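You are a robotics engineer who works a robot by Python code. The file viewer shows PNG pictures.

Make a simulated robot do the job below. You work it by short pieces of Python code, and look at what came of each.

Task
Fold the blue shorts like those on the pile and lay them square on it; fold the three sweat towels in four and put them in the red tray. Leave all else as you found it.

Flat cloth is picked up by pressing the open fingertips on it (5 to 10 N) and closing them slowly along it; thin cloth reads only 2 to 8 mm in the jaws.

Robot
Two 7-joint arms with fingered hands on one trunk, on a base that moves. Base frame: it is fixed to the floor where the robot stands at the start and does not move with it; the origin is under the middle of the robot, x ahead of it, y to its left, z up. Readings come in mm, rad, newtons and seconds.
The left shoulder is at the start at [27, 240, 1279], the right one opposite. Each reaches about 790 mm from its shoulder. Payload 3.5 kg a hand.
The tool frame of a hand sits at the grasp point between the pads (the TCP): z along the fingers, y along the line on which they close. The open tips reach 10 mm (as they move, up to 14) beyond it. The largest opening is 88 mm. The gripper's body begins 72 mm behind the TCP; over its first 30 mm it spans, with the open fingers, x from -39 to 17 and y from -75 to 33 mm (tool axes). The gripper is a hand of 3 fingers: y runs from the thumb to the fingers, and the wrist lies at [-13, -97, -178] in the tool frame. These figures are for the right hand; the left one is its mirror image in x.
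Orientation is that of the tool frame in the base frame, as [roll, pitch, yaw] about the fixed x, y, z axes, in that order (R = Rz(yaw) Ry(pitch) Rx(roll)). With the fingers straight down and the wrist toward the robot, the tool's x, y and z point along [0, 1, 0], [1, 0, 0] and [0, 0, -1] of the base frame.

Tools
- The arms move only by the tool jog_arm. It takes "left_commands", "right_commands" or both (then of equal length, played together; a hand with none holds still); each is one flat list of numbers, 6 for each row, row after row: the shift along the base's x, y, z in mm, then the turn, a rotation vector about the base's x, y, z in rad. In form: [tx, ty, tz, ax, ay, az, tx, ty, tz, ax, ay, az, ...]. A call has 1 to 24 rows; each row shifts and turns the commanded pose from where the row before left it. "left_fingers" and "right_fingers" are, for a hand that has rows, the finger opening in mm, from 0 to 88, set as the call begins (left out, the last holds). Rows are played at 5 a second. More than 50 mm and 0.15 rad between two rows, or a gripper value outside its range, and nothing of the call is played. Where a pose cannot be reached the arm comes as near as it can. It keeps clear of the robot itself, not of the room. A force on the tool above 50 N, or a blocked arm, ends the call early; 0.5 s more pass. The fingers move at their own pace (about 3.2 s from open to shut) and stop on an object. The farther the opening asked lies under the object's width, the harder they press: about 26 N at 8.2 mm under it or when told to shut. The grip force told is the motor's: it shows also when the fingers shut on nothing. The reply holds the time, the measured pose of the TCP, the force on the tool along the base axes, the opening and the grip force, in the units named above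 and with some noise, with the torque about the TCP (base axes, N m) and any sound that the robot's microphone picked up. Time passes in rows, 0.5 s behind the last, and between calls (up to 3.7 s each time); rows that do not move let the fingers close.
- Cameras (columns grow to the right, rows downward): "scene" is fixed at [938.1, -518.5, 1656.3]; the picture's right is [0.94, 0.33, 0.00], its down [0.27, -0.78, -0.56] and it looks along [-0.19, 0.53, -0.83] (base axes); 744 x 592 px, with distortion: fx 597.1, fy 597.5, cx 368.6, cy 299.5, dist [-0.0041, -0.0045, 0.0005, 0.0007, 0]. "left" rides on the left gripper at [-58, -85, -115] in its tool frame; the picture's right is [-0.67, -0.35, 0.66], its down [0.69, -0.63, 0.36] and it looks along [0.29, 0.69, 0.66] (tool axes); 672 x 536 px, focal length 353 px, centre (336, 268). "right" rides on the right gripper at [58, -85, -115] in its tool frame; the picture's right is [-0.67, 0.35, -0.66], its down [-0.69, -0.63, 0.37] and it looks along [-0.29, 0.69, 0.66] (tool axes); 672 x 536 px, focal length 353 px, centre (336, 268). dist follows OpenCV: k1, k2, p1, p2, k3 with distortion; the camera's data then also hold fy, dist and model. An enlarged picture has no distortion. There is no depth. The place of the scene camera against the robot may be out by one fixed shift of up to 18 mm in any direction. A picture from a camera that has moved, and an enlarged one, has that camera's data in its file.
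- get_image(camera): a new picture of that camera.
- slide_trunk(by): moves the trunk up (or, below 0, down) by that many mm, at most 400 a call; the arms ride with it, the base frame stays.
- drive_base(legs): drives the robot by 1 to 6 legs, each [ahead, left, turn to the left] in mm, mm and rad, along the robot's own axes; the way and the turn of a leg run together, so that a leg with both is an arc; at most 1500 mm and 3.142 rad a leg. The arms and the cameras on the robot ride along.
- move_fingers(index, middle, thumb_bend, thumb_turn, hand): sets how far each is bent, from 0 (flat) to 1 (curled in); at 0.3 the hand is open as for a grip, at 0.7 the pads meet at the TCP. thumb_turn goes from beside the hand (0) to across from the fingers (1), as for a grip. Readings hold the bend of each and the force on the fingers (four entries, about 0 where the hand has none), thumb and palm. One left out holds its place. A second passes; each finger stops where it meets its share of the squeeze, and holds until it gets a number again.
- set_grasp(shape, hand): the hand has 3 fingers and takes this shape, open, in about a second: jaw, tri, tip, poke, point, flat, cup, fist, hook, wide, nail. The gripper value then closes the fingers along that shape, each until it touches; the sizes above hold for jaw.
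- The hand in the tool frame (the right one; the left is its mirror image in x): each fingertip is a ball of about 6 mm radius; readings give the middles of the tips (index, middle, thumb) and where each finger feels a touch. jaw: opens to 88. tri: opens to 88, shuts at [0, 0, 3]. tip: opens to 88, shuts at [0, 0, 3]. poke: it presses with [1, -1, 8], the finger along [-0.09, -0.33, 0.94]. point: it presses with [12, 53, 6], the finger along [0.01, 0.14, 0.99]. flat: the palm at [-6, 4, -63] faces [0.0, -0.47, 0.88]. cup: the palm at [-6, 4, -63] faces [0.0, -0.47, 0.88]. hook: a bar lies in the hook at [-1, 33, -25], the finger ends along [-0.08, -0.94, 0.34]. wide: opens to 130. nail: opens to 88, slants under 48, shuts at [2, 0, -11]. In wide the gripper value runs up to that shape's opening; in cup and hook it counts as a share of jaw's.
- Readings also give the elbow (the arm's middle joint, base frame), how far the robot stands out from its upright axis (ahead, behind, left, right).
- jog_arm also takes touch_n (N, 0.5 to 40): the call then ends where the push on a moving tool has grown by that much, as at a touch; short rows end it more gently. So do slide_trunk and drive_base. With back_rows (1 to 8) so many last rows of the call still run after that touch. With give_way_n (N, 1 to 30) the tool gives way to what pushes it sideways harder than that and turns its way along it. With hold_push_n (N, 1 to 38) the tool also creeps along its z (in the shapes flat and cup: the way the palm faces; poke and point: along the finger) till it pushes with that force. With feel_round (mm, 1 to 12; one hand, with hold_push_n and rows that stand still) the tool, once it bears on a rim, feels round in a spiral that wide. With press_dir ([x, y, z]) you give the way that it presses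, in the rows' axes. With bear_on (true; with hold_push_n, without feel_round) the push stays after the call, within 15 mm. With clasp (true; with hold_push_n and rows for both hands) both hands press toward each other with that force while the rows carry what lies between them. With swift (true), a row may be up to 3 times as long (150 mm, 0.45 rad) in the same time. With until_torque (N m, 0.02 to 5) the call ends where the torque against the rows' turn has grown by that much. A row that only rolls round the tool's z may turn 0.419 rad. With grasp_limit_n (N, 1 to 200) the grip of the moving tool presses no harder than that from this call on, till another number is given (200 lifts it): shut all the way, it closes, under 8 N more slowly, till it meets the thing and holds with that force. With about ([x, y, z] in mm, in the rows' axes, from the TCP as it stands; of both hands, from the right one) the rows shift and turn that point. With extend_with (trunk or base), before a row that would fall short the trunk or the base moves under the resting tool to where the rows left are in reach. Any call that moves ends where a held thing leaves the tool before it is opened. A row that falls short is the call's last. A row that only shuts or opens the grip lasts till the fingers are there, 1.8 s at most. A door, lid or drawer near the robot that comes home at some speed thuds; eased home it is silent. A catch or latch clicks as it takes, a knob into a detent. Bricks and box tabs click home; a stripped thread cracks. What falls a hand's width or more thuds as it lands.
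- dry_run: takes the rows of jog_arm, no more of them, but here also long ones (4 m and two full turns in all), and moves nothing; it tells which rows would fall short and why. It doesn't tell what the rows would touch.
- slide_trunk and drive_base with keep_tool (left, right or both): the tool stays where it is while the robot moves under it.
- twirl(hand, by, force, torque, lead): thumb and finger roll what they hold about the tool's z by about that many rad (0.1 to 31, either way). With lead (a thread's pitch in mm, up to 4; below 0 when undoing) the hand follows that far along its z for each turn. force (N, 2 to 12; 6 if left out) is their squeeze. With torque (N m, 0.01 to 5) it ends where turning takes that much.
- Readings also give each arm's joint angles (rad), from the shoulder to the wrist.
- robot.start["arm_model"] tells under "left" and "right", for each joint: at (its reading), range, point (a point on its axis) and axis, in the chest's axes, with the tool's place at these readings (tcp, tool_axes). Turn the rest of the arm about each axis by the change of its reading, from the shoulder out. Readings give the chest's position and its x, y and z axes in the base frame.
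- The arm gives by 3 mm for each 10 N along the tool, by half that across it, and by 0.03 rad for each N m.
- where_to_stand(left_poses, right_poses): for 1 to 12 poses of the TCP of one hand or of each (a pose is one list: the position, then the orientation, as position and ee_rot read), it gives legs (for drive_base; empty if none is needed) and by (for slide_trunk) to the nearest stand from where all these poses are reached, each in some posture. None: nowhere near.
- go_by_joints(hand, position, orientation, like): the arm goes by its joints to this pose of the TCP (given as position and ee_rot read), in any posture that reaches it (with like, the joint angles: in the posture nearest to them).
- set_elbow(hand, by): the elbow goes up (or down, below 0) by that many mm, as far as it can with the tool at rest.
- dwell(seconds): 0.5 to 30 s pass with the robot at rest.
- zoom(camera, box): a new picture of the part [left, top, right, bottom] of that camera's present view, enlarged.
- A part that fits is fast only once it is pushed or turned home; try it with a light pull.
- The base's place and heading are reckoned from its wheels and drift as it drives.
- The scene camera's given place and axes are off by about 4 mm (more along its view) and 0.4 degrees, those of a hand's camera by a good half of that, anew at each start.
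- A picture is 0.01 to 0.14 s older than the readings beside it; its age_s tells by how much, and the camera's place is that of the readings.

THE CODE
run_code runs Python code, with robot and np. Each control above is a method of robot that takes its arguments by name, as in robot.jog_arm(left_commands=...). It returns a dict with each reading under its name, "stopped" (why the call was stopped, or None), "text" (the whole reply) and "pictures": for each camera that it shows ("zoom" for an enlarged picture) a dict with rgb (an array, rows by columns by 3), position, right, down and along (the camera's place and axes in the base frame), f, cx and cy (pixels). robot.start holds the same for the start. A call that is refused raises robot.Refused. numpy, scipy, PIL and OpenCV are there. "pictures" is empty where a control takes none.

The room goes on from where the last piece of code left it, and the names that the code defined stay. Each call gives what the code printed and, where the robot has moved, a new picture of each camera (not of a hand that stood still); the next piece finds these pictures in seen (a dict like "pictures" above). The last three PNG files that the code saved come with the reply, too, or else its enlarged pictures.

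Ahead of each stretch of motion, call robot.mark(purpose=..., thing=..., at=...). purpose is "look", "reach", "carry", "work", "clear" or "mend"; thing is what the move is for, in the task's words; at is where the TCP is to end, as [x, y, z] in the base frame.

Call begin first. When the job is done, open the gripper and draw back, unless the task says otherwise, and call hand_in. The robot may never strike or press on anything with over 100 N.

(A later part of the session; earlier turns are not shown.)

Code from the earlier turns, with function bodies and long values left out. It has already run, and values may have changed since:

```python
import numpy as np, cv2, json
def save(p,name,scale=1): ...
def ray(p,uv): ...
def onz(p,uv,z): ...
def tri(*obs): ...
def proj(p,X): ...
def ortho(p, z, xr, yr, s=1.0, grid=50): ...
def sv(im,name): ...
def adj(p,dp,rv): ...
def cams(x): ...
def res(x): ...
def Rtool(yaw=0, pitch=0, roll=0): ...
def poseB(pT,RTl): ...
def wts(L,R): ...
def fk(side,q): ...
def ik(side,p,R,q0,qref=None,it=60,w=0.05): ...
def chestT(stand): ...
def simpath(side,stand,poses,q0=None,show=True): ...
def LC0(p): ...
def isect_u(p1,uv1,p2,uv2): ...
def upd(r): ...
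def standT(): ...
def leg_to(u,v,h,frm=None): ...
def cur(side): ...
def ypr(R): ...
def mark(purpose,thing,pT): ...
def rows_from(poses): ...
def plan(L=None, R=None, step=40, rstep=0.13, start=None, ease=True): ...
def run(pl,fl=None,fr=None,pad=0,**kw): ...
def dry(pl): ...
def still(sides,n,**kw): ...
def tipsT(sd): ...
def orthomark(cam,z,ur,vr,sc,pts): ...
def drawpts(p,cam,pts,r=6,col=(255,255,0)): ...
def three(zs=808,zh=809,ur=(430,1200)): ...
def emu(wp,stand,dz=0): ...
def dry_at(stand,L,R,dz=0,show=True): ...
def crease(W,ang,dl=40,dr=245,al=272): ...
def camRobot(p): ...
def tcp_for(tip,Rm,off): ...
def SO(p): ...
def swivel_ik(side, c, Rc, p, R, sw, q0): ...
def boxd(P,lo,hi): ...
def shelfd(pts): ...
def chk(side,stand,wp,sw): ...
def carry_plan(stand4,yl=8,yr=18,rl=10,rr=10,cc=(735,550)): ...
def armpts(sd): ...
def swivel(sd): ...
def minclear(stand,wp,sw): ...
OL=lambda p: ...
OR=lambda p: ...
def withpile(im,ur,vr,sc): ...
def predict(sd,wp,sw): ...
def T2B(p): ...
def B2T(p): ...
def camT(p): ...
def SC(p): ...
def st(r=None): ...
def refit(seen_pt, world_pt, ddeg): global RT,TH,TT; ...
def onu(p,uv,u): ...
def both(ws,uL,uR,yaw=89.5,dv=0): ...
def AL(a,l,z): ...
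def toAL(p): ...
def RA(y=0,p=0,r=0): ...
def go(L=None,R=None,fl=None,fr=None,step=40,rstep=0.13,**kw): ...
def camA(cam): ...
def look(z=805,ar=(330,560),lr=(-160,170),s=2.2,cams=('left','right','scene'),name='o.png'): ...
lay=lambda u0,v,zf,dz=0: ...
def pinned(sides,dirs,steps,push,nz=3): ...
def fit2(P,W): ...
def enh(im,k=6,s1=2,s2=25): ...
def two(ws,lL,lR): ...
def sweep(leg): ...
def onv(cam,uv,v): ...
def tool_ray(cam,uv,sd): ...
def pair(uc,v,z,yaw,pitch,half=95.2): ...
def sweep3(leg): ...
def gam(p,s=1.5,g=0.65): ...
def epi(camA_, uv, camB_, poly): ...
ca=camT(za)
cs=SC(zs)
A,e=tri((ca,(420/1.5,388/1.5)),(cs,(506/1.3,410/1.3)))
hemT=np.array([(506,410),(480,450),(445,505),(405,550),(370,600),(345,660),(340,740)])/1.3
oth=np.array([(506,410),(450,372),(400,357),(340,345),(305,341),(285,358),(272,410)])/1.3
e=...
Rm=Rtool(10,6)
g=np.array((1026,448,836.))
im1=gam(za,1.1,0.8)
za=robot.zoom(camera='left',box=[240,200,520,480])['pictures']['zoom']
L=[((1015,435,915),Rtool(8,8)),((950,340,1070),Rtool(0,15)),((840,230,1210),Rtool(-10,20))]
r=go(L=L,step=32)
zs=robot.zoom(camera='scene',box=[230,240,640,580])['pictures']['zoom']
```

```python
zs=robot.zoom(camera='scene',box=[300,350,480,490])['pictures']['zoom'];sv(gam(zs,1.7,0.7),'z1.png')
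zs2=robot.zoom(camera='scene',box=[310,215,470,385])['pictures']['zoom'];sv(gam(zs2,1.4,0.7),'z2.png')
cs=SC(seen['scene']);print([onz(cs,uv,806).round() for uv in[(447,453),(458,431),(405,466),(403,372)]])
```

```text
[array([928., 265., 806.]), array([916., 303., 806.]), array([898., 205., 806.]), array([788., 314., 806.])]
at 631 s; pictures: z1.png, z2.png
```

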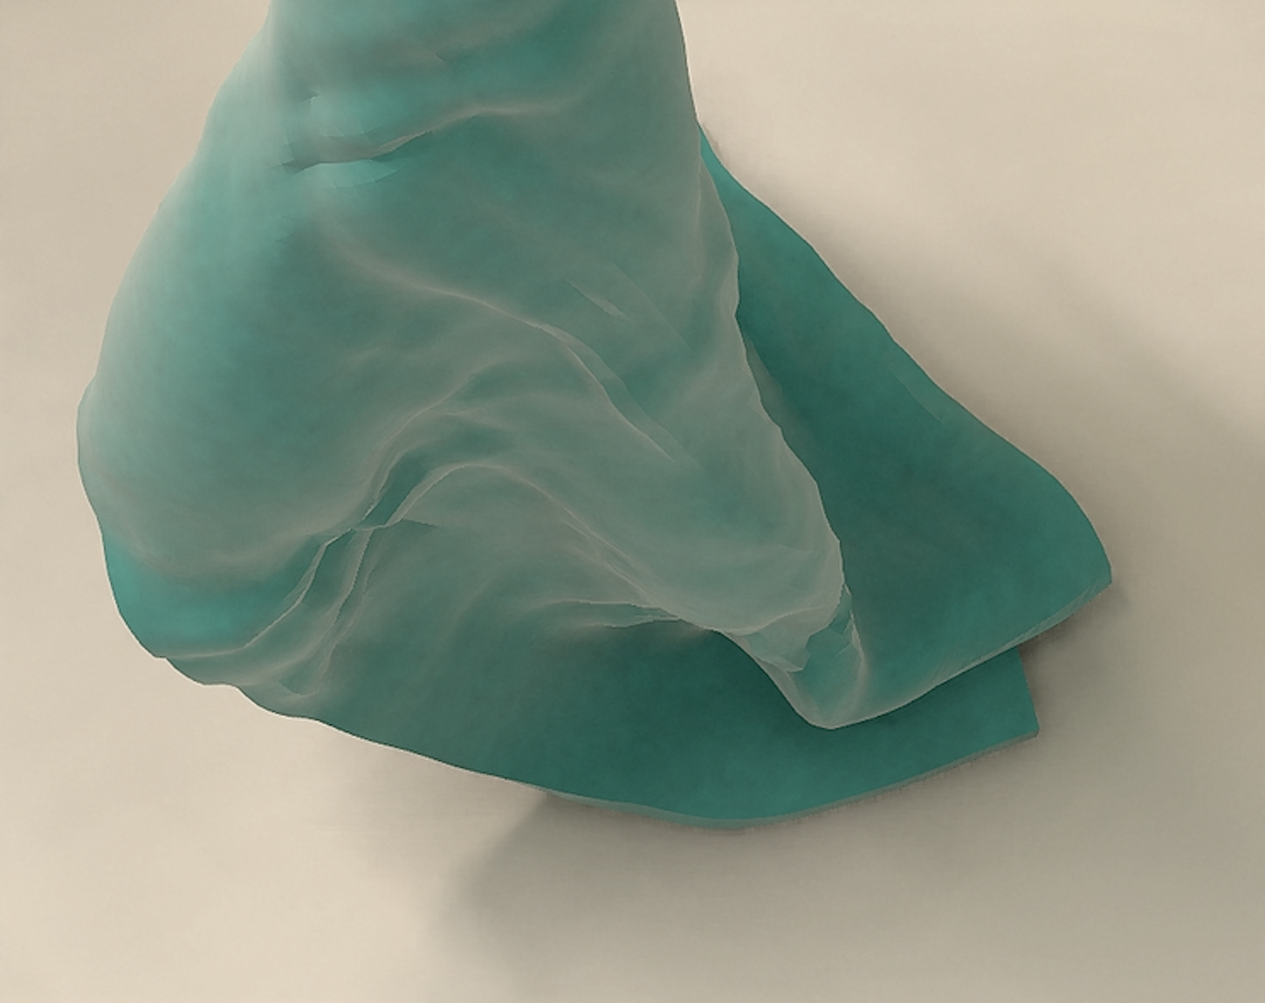

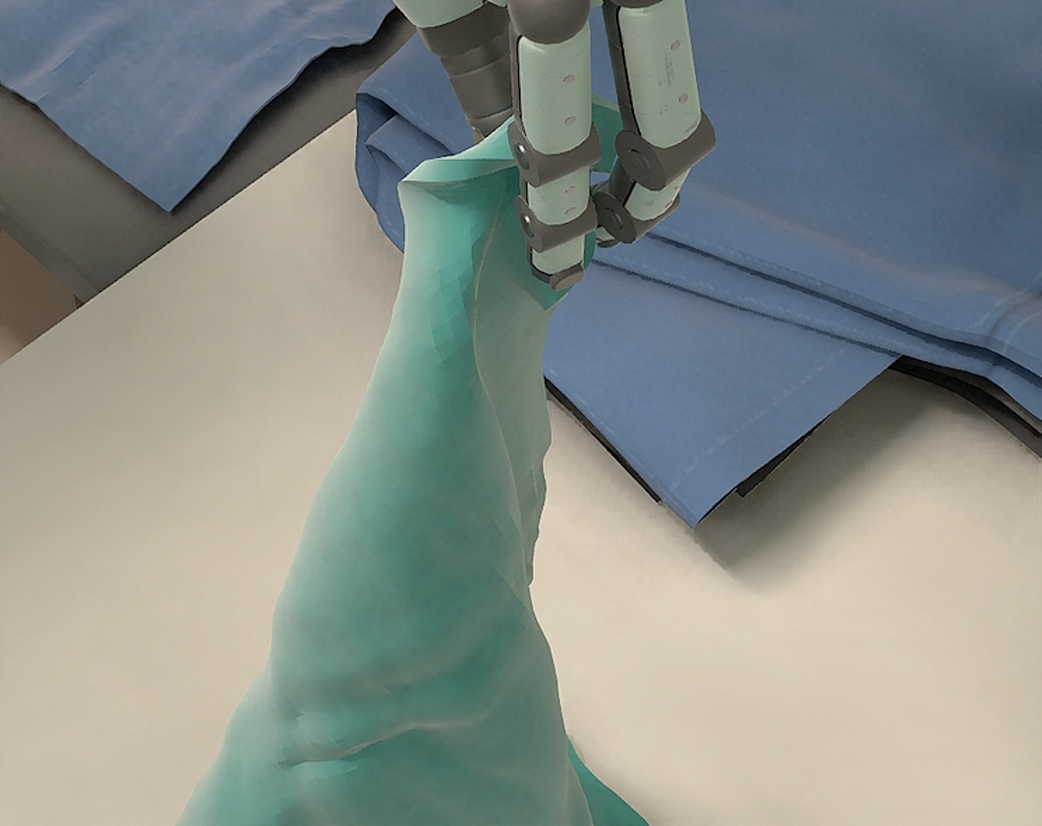

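```python
for yaw in(30,45,60,75):
  for pit in (20,45):
    L=[((840,190,1280),Rtool((yaw-10)/2,(20+pit)/2)),((835,150,1335),Rtool(yaw,pit))]
    d=robot.dry_run(left_commands=rows_from([cur('left')]+[(np.array(p,float),R) for p,R in L]));print(yaw,pit,d['text'].split('\n')[0][:200])
```

```text
30 20 every row is in reach
30 45 every row is in reach
45 20 every row is in reach
45 45 every row is in reach
60 20 every row is in reach
60 45 every row is in reach
75 20 left hand would fall short: row 2 (row 2: joint 5, 7 at its end (1 is at the shoulder); short by 6.0 mm and 0.052 rad; the last pose is in reach with the trunk moved by 50.0 mm; with extend_with the r
75 45 left hand would fall short: row 2 (row 2: the arm would meet the robot's body; short by 3.0 mm and 0.035 rad; no clear posture reaches the last pose from here; it does with the base 0.0 mm ahead and -
at 631 s; pictures: scene
```

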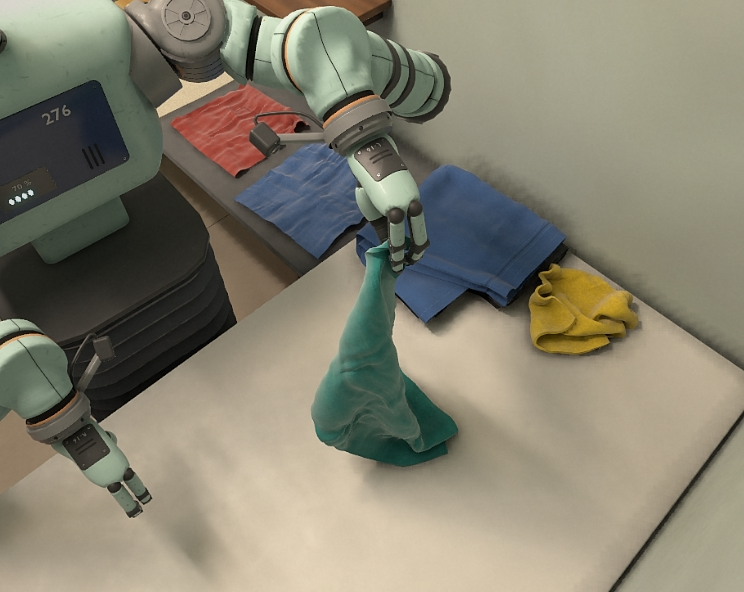

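```python
L=[((840,190,1280),Rtool(18,25)),((835,150,1335),Rtool(45,30))]
R=[((700,-80,965),Rtool(12,18)),((700,-70,985),Rtool(25,35))]
mark('reach','teal sweat towel, its second corner',R[-1][0])
r=go(L=L,R=R,step=30,rstep=0.1)
zs=robot.zoom(camera='scene',box=[170,200,500,560])['pictures']['zoom'];sv(gam(zs,1.7,0.7),'z1.png')
```

```text
stopped: None t 634.5
stand [321.4  60.7  -3.4] chest z 1212.3
left [ 835.   149.2 1335.2] [44.8 30.2  0.1] F [ 1.9  0.5 -0.2] gap 0.0 grip 25.9 elb [ 590.  302. 1464.] q [ 2.45  0.71 -1.77  1.6   2.31 -2.48  2.88]
right [700.  -71.4 985.1] [24.8 35.   0.1] F [0.  0.1 1.2] gap 44.7 grip 0.1 elb [ 347. -329.  948.] q [ 0.03  0.56 -0.43  2.51  0.44 -1.09  0.68]
at 636 s; pictures: scene, right, left, z1.png
```

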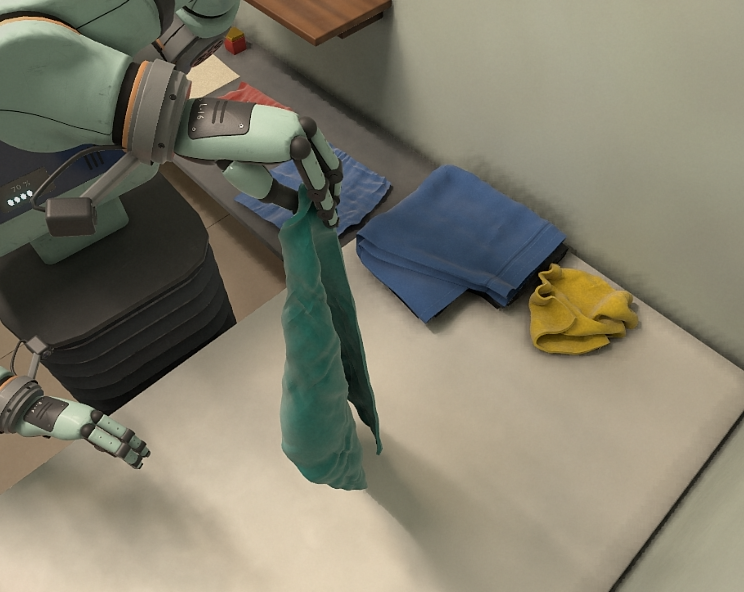

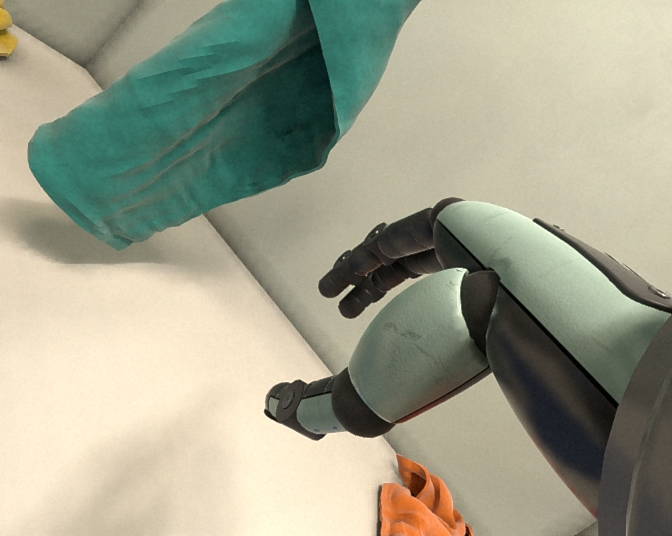

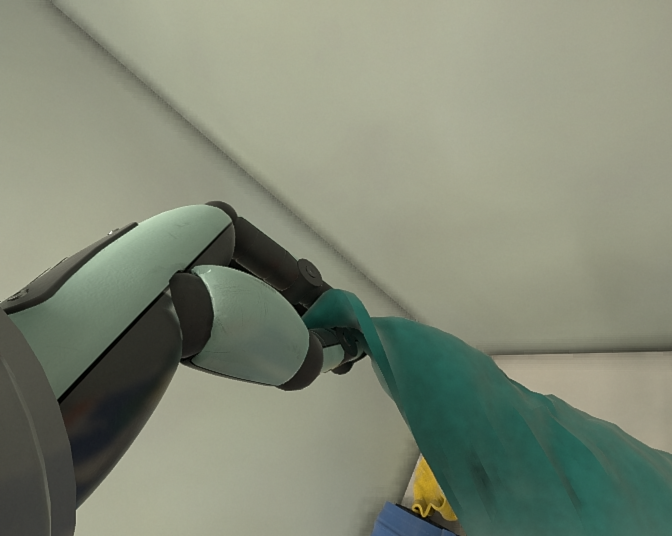

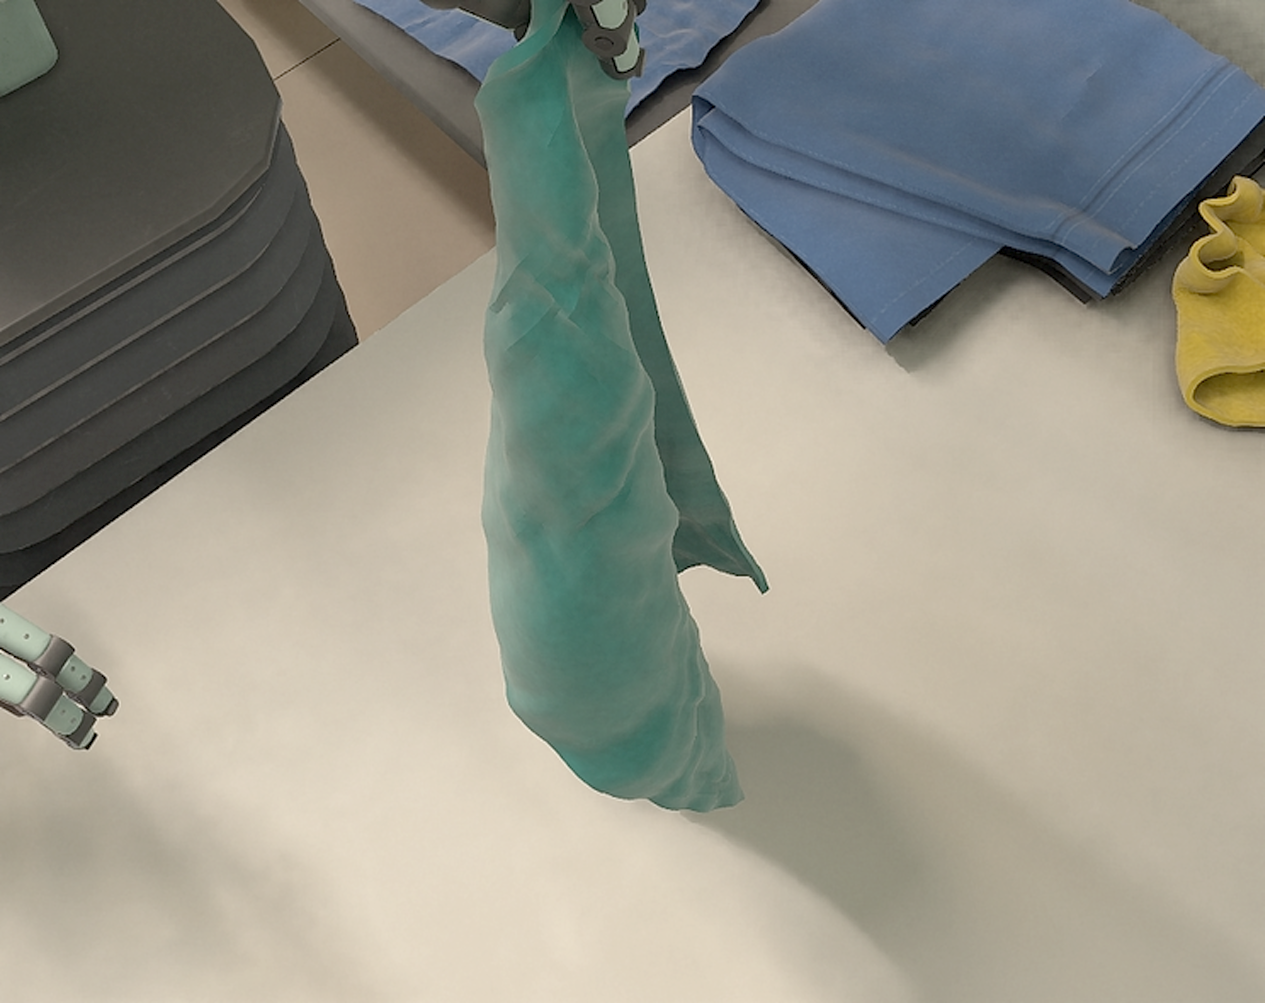

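```python
cs=SC(zs);cr=camT(seen['right']);pL=cur('left')[0]
X,e=tri((cr,(122,249)),(cs,(742/1.7,800/1.7)));print('diag',X,e,np.linalg.norm(X-pL))
for z_ in(900,930,960,990):
    q=onz(cs,(765/1.7,592/1.7),z_);print(z_,q.round(),round(np.linalg.norm(q-pL)),proj(cr,q).round())
zr=robot.zoom(camera='right',box=[0,0,430,300])['pictures']['zoom'];sv(gam(zr,1.9,0.7),'z2.png')
```

```text
diag [891.4 149.3 812.7] [0.1, 0.1] 525.5388840670425
900 [844. 210. 900.] 439 [106. 140.]
930 [853. 200. 930.] 409 [139. 128.]
960 [862. 190. 960.] 378 [171. 117.]
990 [871. 181. 990.] 348 [203. 105.]
at 640 s; pictures: z2.png
```

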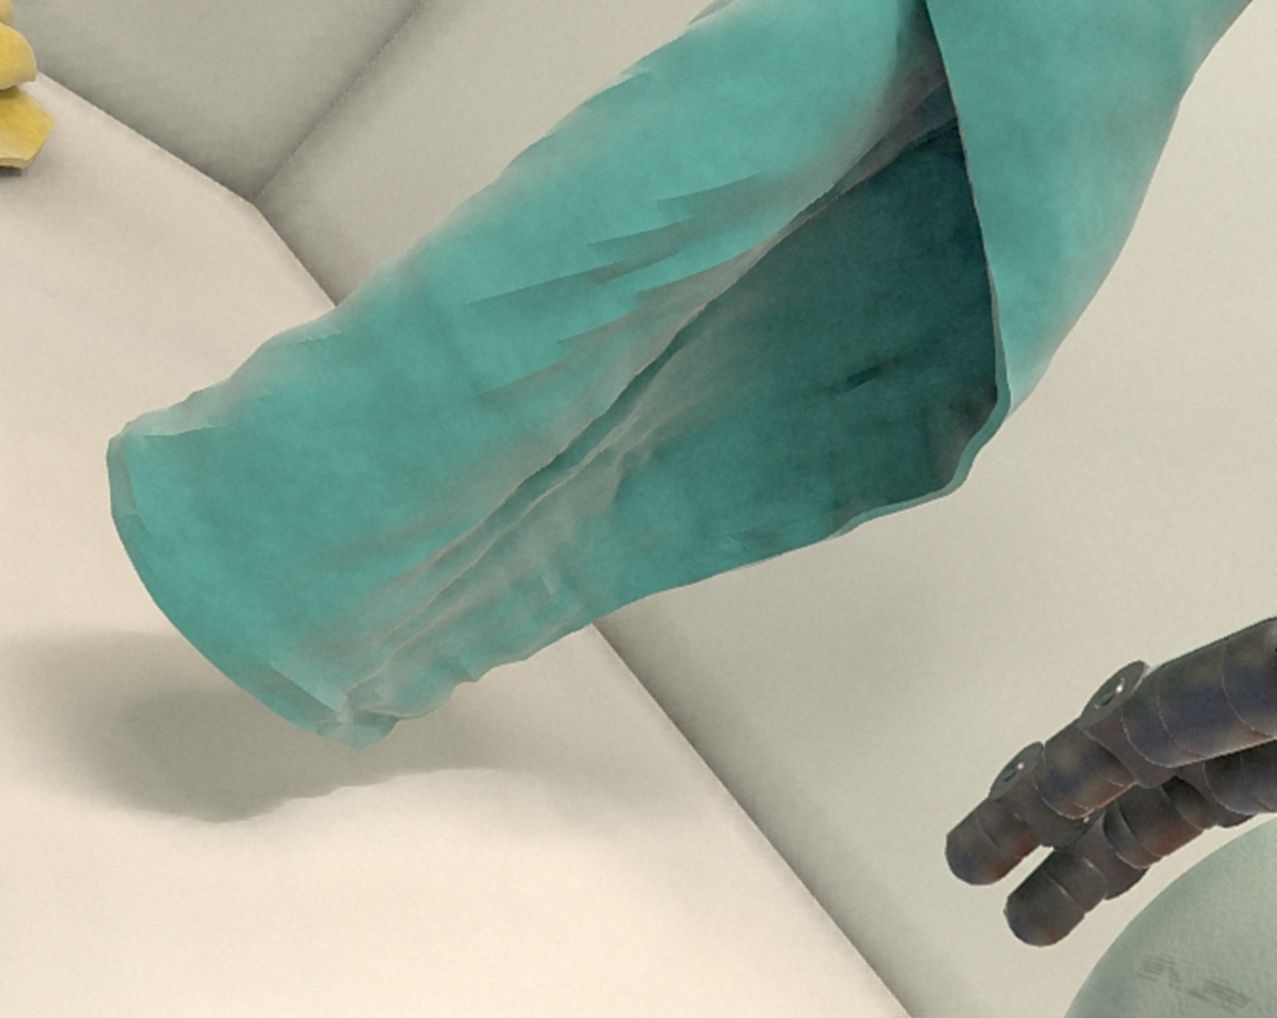

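```python
L=[((830,150,1345),Rtool(-15,30)),((820,140,1352),Rtool(-75,30))]
R=[((715,-65,965),Rtool(10,25,25)),((735,-60,935),Rtool(-10,10,62))]
predict('right',R,swivel('right'))
mark('reach','teal sweat towel, its second corner',R[-1][0])
r=go(L=L,R=R,step=30,rstep=0.11)
zs=robot.zoom(camera='scene',box=[150,260,450,560])['pictures']['zoom'];sv(gam(zs,1.7,0.7),'z1.png')
```

```text
right [715 -65 965] e 0 sw 34 E [ 363. -324.  944.] W [ 579. -177. 1065.] shelf 746
right [735 -60 935] e 0 sw 34 E [ 341. -315.  939.] W [ 600. -202.  989.] shelf 746
stopped: None t 646.8
stand [321.5  60.8  -3.4] chest z 1213.5
left [ 820.2  141.1 1351.9] [-74.4  29.8  -0.4] F [ 0.4 -0.9 -0.8] gap 0.0 grip 25.8 elb [ 631.  469. 1275.] q [ 1.49  1.08 -0.55  1.56  2.44 -1.36  0.08]
right [734.7 -59.  934.7] [-9.8  9.9 61.9] F [1.  0.3 2.2] gap 44.7 grip 0.0 elb [ 337. -307.  937.] q [-0.01  0.46 -0.29  2.11  1.   -0.69  0.91]
at 648 s; pictures: scene, right, left, z1.png
```

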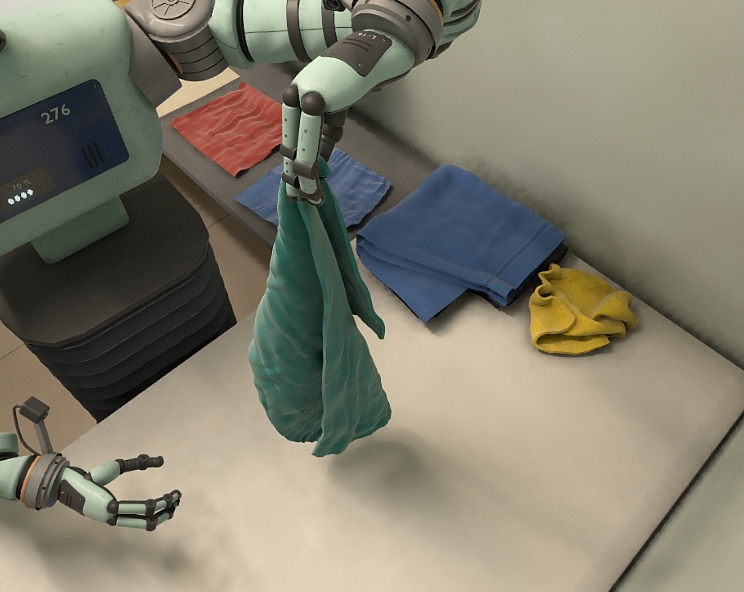

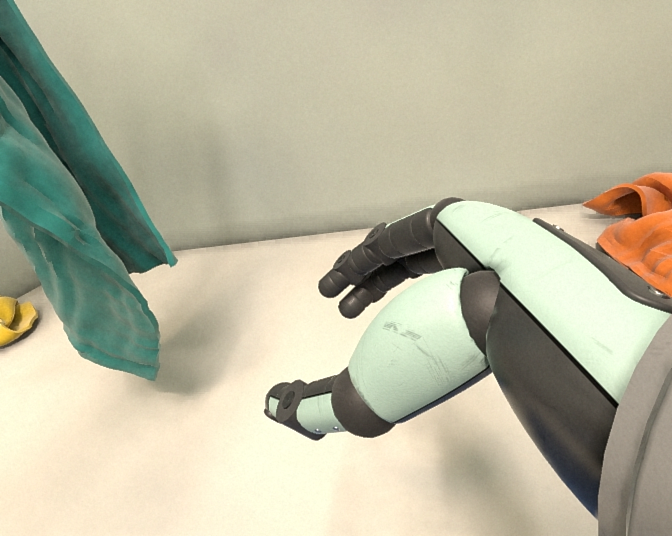

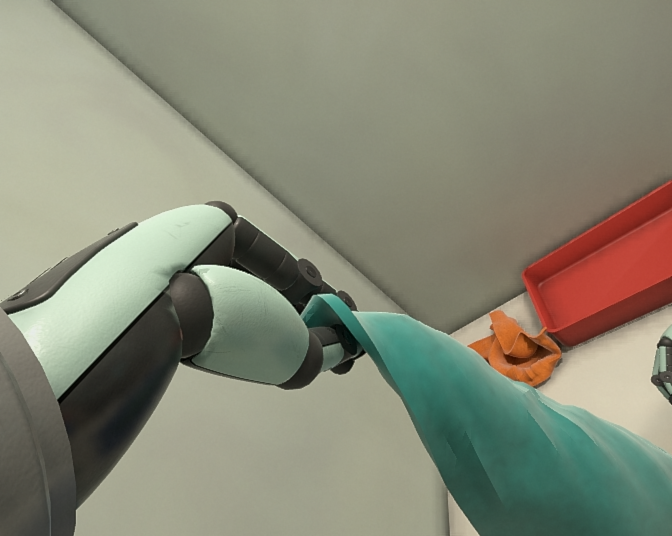

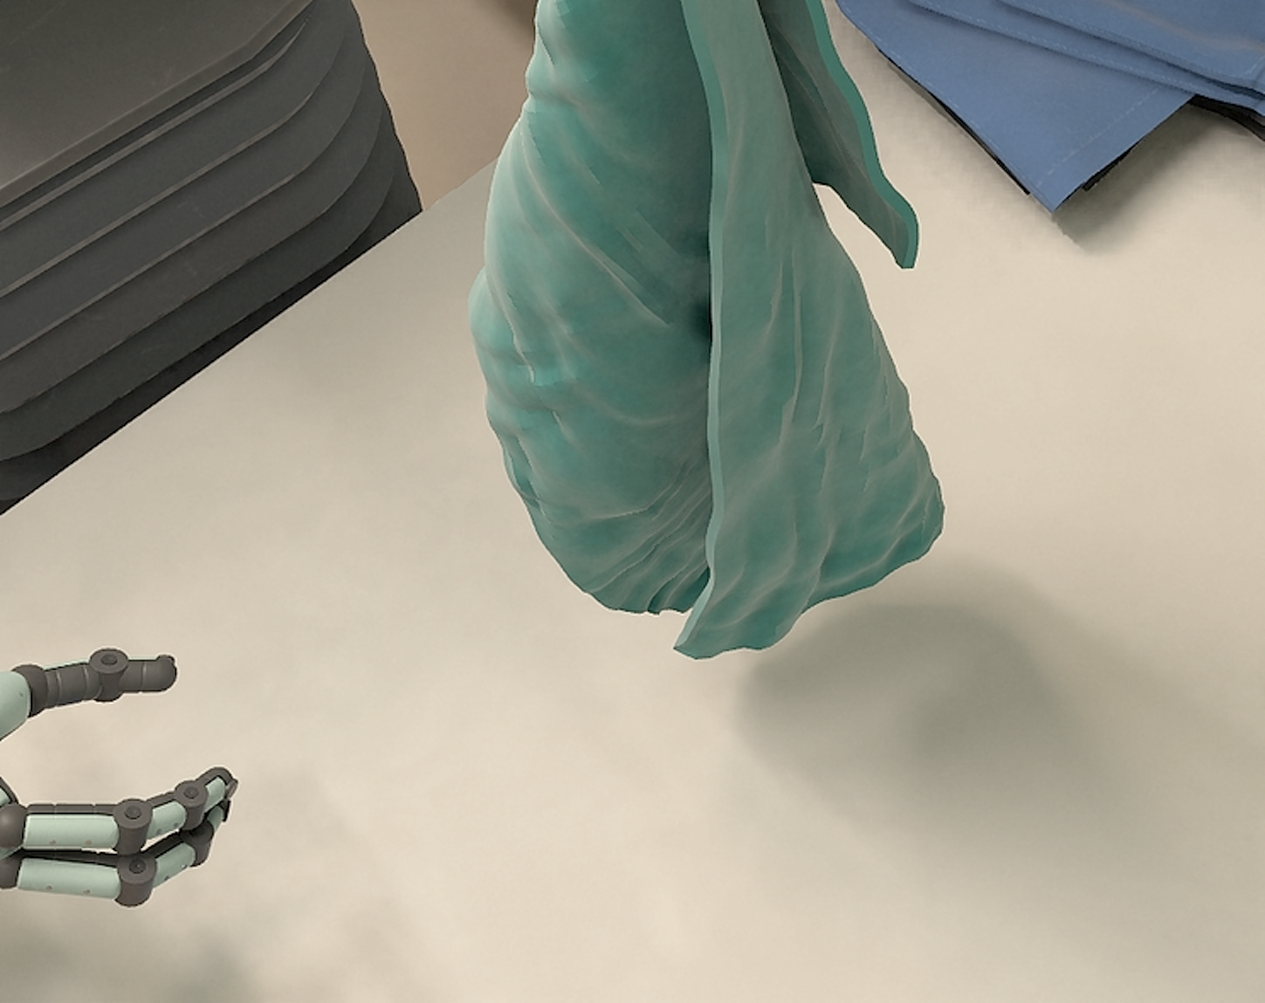

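```python
cs=SC(zs);zr=robot.zoom(camera='right',box=[0,100,300,400])['pictures']['zoom'];sv(gam(zr,1.8,0.7),'z2.png');cr=camT(seen['right']);pL=cur('left')[0]
D,e=tri((cr,(176,262)),(cs,(678/1.7,650/1.7)));print('D',D,e,np.linalg.norm(D-pL))
hem=np.array([(678,650),(700,600),(712,555),(713,450),(716,300),(718,130),(695,20)])/1.7
for uv in[(162,238),(135,195),(100,138),(60,75)]:
    X,e=epi(cr,uv,cs,hem);print('long',X.round(),round(e,1))
sh=np.array([(678,650),(695,659),(735,648),(770,647),(805,612),(870,585),(930,552),(943,510)])/1.7
for uv in[(165,265),(145,272),(130,273)]:
    X,e=epi(cr,uv,cs,sh);print('short',X.round(),round(e,1))
cv=np.array([(470,300),(487,410),(530,525),(570,580),(610,608),(655,613)])/1.7
for uv in[(157,380),(158,330),(135,285),(95,220),(70,175)]:
    X,e=epi(cr,uv,cs,cv);print('convex',X.round(),round(e,1))
```

```text
D [834.4  95.6 933.1] [0.4, 0.4] 421.5002450546628
long [837. 100. 954.] 0.1
long [840. 109. 989.] 0.2
long [ 840.  116. 1033.] 0.4
long [ 838.  121. 1075.] 0.4
short [854. 128. 923.] 0.2
short [855. 155. 918.] 0.3
short [863. 182. 915.] 0.3
convex [771.  97. 868.] 0.1
convex [788.  93. 901.] 0.3
convex [781.  83. 943.] 0.2
convex [775.  79. 990.] 0.6
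convex [ 775.   79. 1017.] 0.3
at 649 s; pictures: z2.png
```

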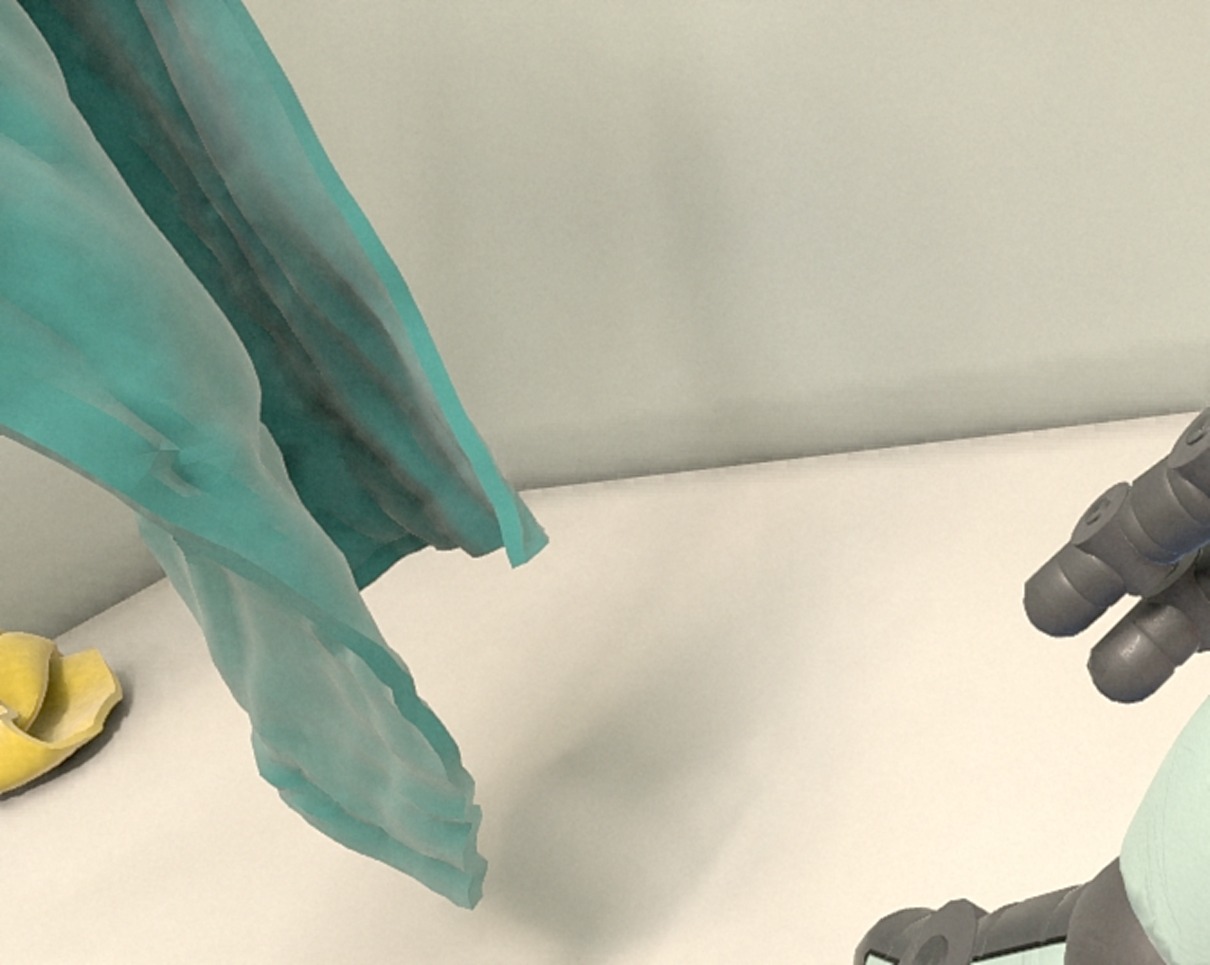

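```python
Rg=Rtool(-8,0,80);g=np.array((844,120,949.))
mark('reach','teal sweat towel, its second corner',g)
r=go(R=[((815,10,955),Rtool(-8,4,72)),(g-Rg[:,2]*50,Rg),(g,Rg)],fr=42,step=26,grasp_limit_n=200)
za=robot.zoom(camera='right',box=[130,200,430,460])['pictures']['zoom'];im1=gam(za,1.1,0.7)
r=still(['right'],10,right_fingers=0,grasp_limit_n=200);st(r)
za=robot.zoom(camera='right',box=[130,200,430,460])['pictures']['zoom'];sv(np.hstack([im1,gam(za,1.1,0.7)]),'z2.png')
zs=robot.zoom(camera='scene',box=[250,380,400,500])['pictures']['zoom'];sv(gam(zs,1.3,0.7),'z1.png')
```

```text
stopped: None t 652.1
stand [321.5  60.8  -3.4] chest z 1213.3
left [ 820.2  142.1 1352.2] [-74.4  29.9  -0.3] F [-0.1 -0.3  0.5] gap 0.0 grip 26.0 elb [ 631.  470. 1276.] q [ 1.49  1.08 -0.55  1.56  2.44 -1.36  0.08]
right [844.5 118.9 949.7] [-8.5  0.2 80.1] F [-0.  -1.9  4. ] gap 42.6 grip 0.0 elb [ 482. -200.  941.] q [ 0.46  0.13 -0.54  1.53  0.87 -0.42  1.12]
stopped: None t 656.7
stand [321.5  60.8  -3.4] chest z 1213.3
left [ 820.2  142.1 1352.1] [-74.4  29.9  -0.4] F [-0.  -0.4  0.4] gap 0.0 grip 26.6 elb [ 631.  470. 1276.] q [ 1.49  1.08 -0.55  1.56  2.44 -1.36  0.08]
right [844.6 118.8 949.6] [-8.5  0.2 80.1] F [ 0.  -1.8  3.7] gap 0.0 grip 26.4 elb [ 482. -200.  941.] q [ 0.46  0.13 -0.54  1.53  0.87 -0.42  1.12]
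at 657 s; pictures: scene, right, z2.png, z1.png
```

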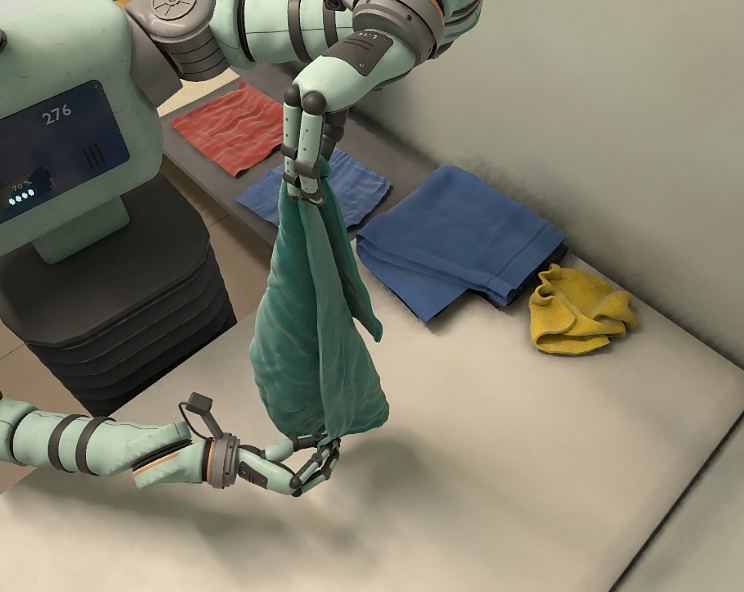

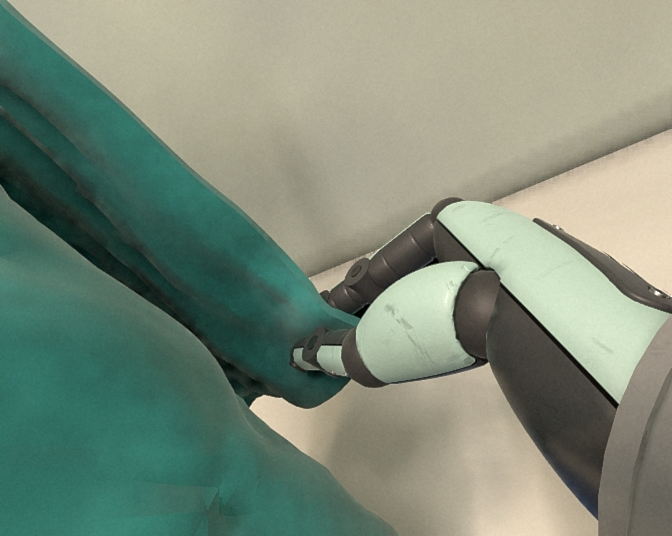

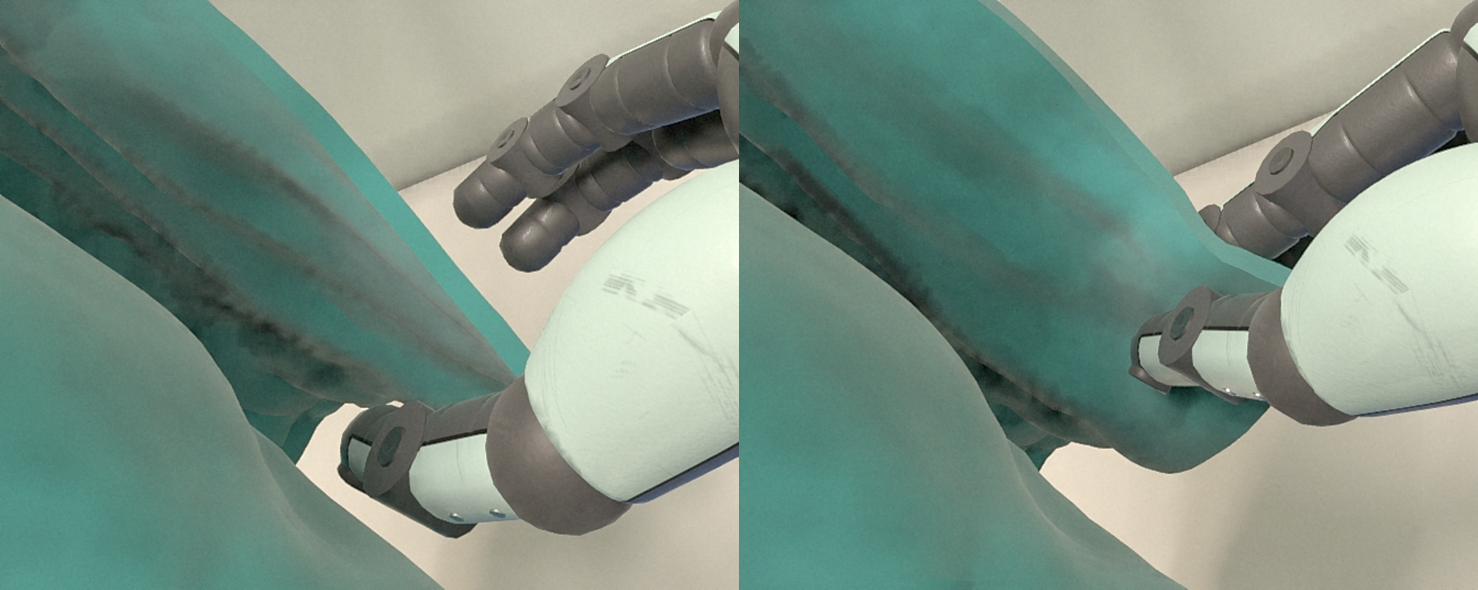

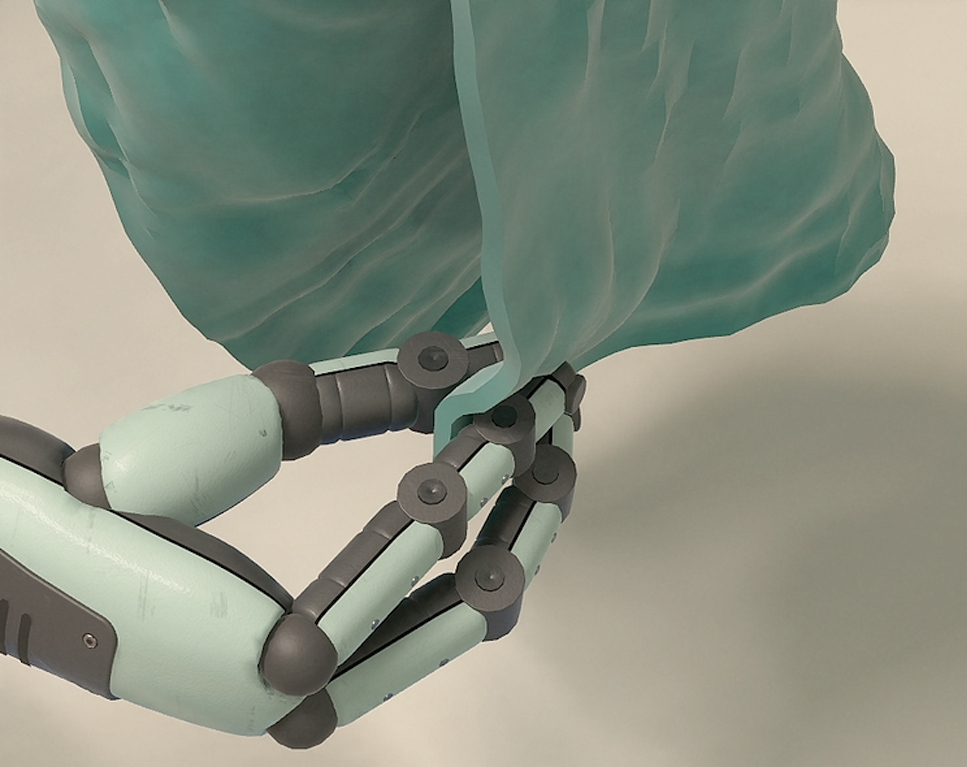

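```python
RLh=Rtool(-78,28);RRh=Rtool(15,0,20)
L=[((825,175,1305),Rtool(-75,30)),((828,195,1215),Rtool(-77,29)),((830,198,1140),RLh)]
R=[((840,10,975),Rtool(-3,0,65)),((833,-140,1055),Rtool(8,0,40)),((830,-198,1140),RRh)]
print([round(np.linalg.norm(np.array(a[0])-b[0])) for a,b in zip(L,R)])
pl=plan(L,R,step=28);print(max(np.linalg.norm(a[0]-b[0]) for a,b in zip(pl['left'],pl['right'])))
mark('work','teal sweat towel, spread it',R[-1][0])
r=go(L=L,R=R,step=28)
zs=robot.zoom(camera='scene',box=[50,270,450,592])['pictures']['zoom'];sv(gam(zs,1.7,0.7),'z1.png')
```

```text
[369, 371, 396]
403.9044812823942
stopped: None t 660.8
stand [321.4  60.7  -3.4] chest z 1213.6
left [ 829.9  197.  1140.2] [-78.2  27.6   0.3] F [ 0.8 -1.6  0. ] gap 0.0 grip 25.7 elb [ 583.  516. 1152.] q [ 0.9   1.09 -0.44  1.73  2.38 -1.23 -0.37]
right [ 829.7 -197.1 1139.3] [15.1 -0.  20.2] F [-0.5  1.8  1.9] gap 0.0 grip 26.0 elb [ 524. -431. 1195.] q [ 1.02  1.21 -0.51  1.77  1.98 -1.47  0.94]
at 662 s; pictures: scene, right, left, z1.png
```

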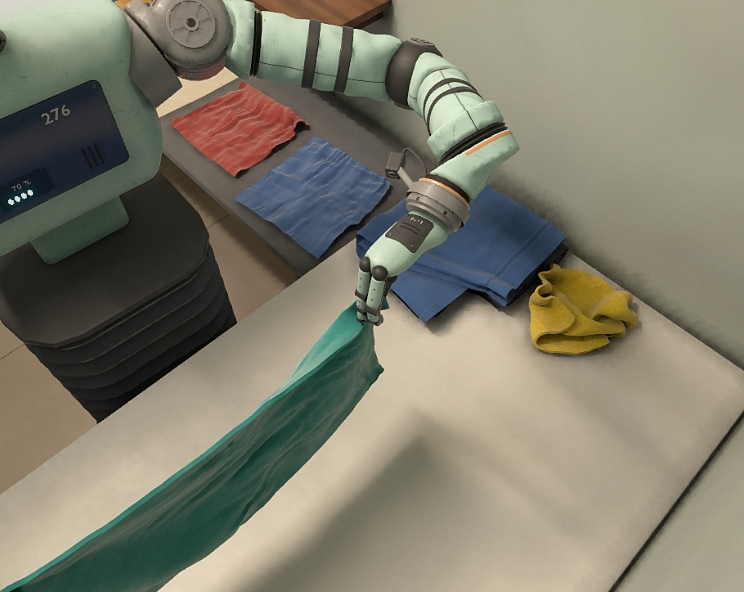

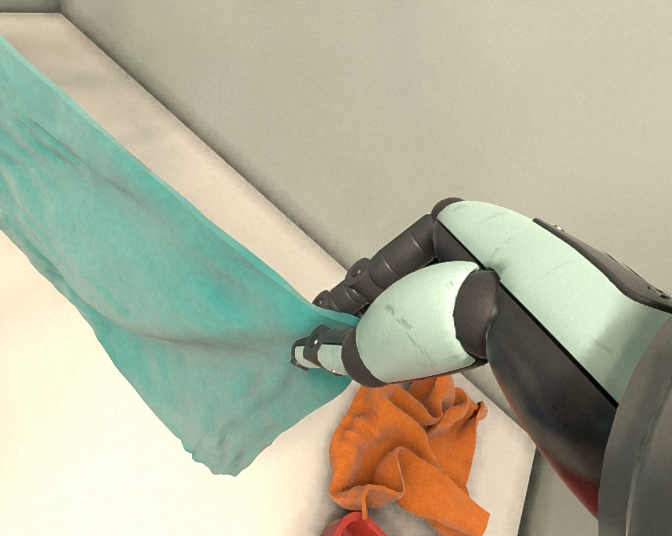

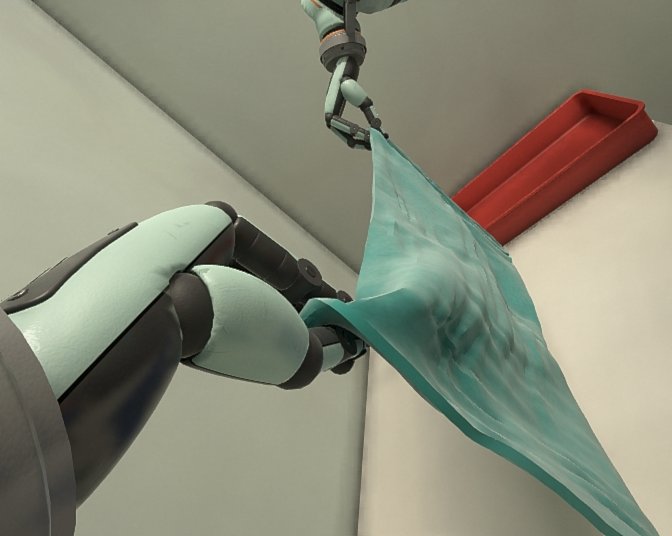

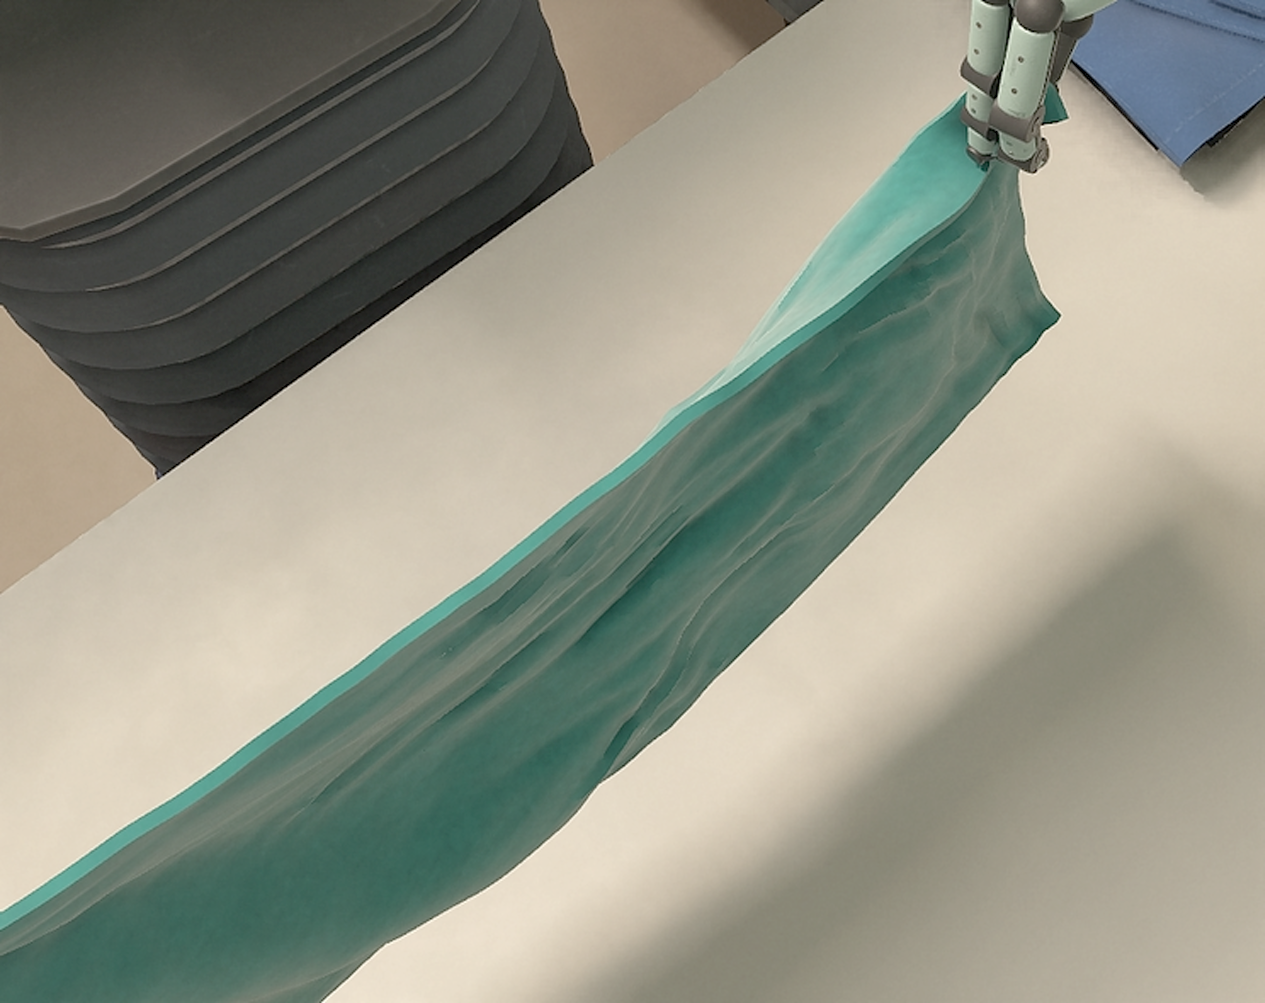

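```python
cs=SC(zs);cr=camT(seen['right']);cl=camT(seen['left'])
print([onv(cs,(1060/1.7,316/1.7),v_).round() for v_ in(215,230,245)])
print('right corner',tri((cr,(236,476)),(cl,(510,257))))
bot=np.array([(1060,316),(1000,372),(860,530),(710,685),(600,785),(500,877),(385,945),(325,1000)])/1.7
for uv in[(60,290),(95,335),(140,398),(185,445)]:
    X,e=epi(cr,uv,cs,bot);print(X.round(),round(e,1))
print('A',tri((cl,(305,322)),(cs,(1066/1.7,120/1.7))))
```

```text
[array([ 843.,  215., 1013.]), array([829., 230., 975.]), array([815., 245., 936.])]
right corner (array([ 825.1, -219.1,  852.3]), [5.1, 5.1])
[821.  37. 889.] 0.1
[819. -20. 879.] 0.3
[812. -99. 871.] 0.4
[ 814. -162.  863.] 28.6
A (array([ 839.2,  206.5, 1159.7]), [6.5, 6.5])
at 662 s; pictures: none, as the robot has not moved
```

```python
def tw(u,z,vl=200,vr=-200,dzl=0,RL=None,RR=None): return ((u,vl,z+dzl),RLh if RL is None else RL),((u,vr,z),RRh if RR is None else RR)
ws=[tw(875,1118,dzl=-8),tw(865,1090,dzl=-18),tw(815,1058,dzl=-18),tw(762,1020,dzl=-15),tw(715,980,dzl=-12),tw(680,950,dzl=-10)]
L=[w[0] for w in ws];R=[w[1] for w in ws]
predict('left',L[-1:],swivel('left'));predict('right',R[-1:],swivel('right'))
mark('work','teal sweat towel, first fold',R[-1][0])
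r=go(L=L,R=R,step=28)
zs=robot.zoom(camera='scene',box=[0,270,450,592])['pictures']['zoom'];sv(gam(zs,1.7,0.7),'z1.png')
```

```text
left [680 200 940] e 0 sw 65 E [ 429.  542. 1041.] W [ 657.  368. 1052.] shelf 99
right [ 680 -200  950] e 0 sw 70 E [ 367. -453. 1083.] W [ 605. -295. 1113.] shelf 745
stopped: None t 666.3
stand [321.5  60.8  -3.4] chest z 1213.2
left [679.8 199.7 939.8] [-78.1  28.3   0.1] F [ 0.5 -1.6  1.6] gap 0.0 grip 26.0 elb [ 433.  550. 1052.] q [ 0.14  1.04 -0.36  2.14  2.04 -0.88 -0.72]
right [ 680.4 -200.1  949.4] [14.9 -0.1 19.7] F [0.2 1.1 2.3] gap 0.0 grip 26.1 elb [ 377. -470. 1131.] q [ 0.17  1.32 -0.34  2.27  1.42 -0.97  0.89]
at 667 s; pictures: scene, right, left, z1.png
```

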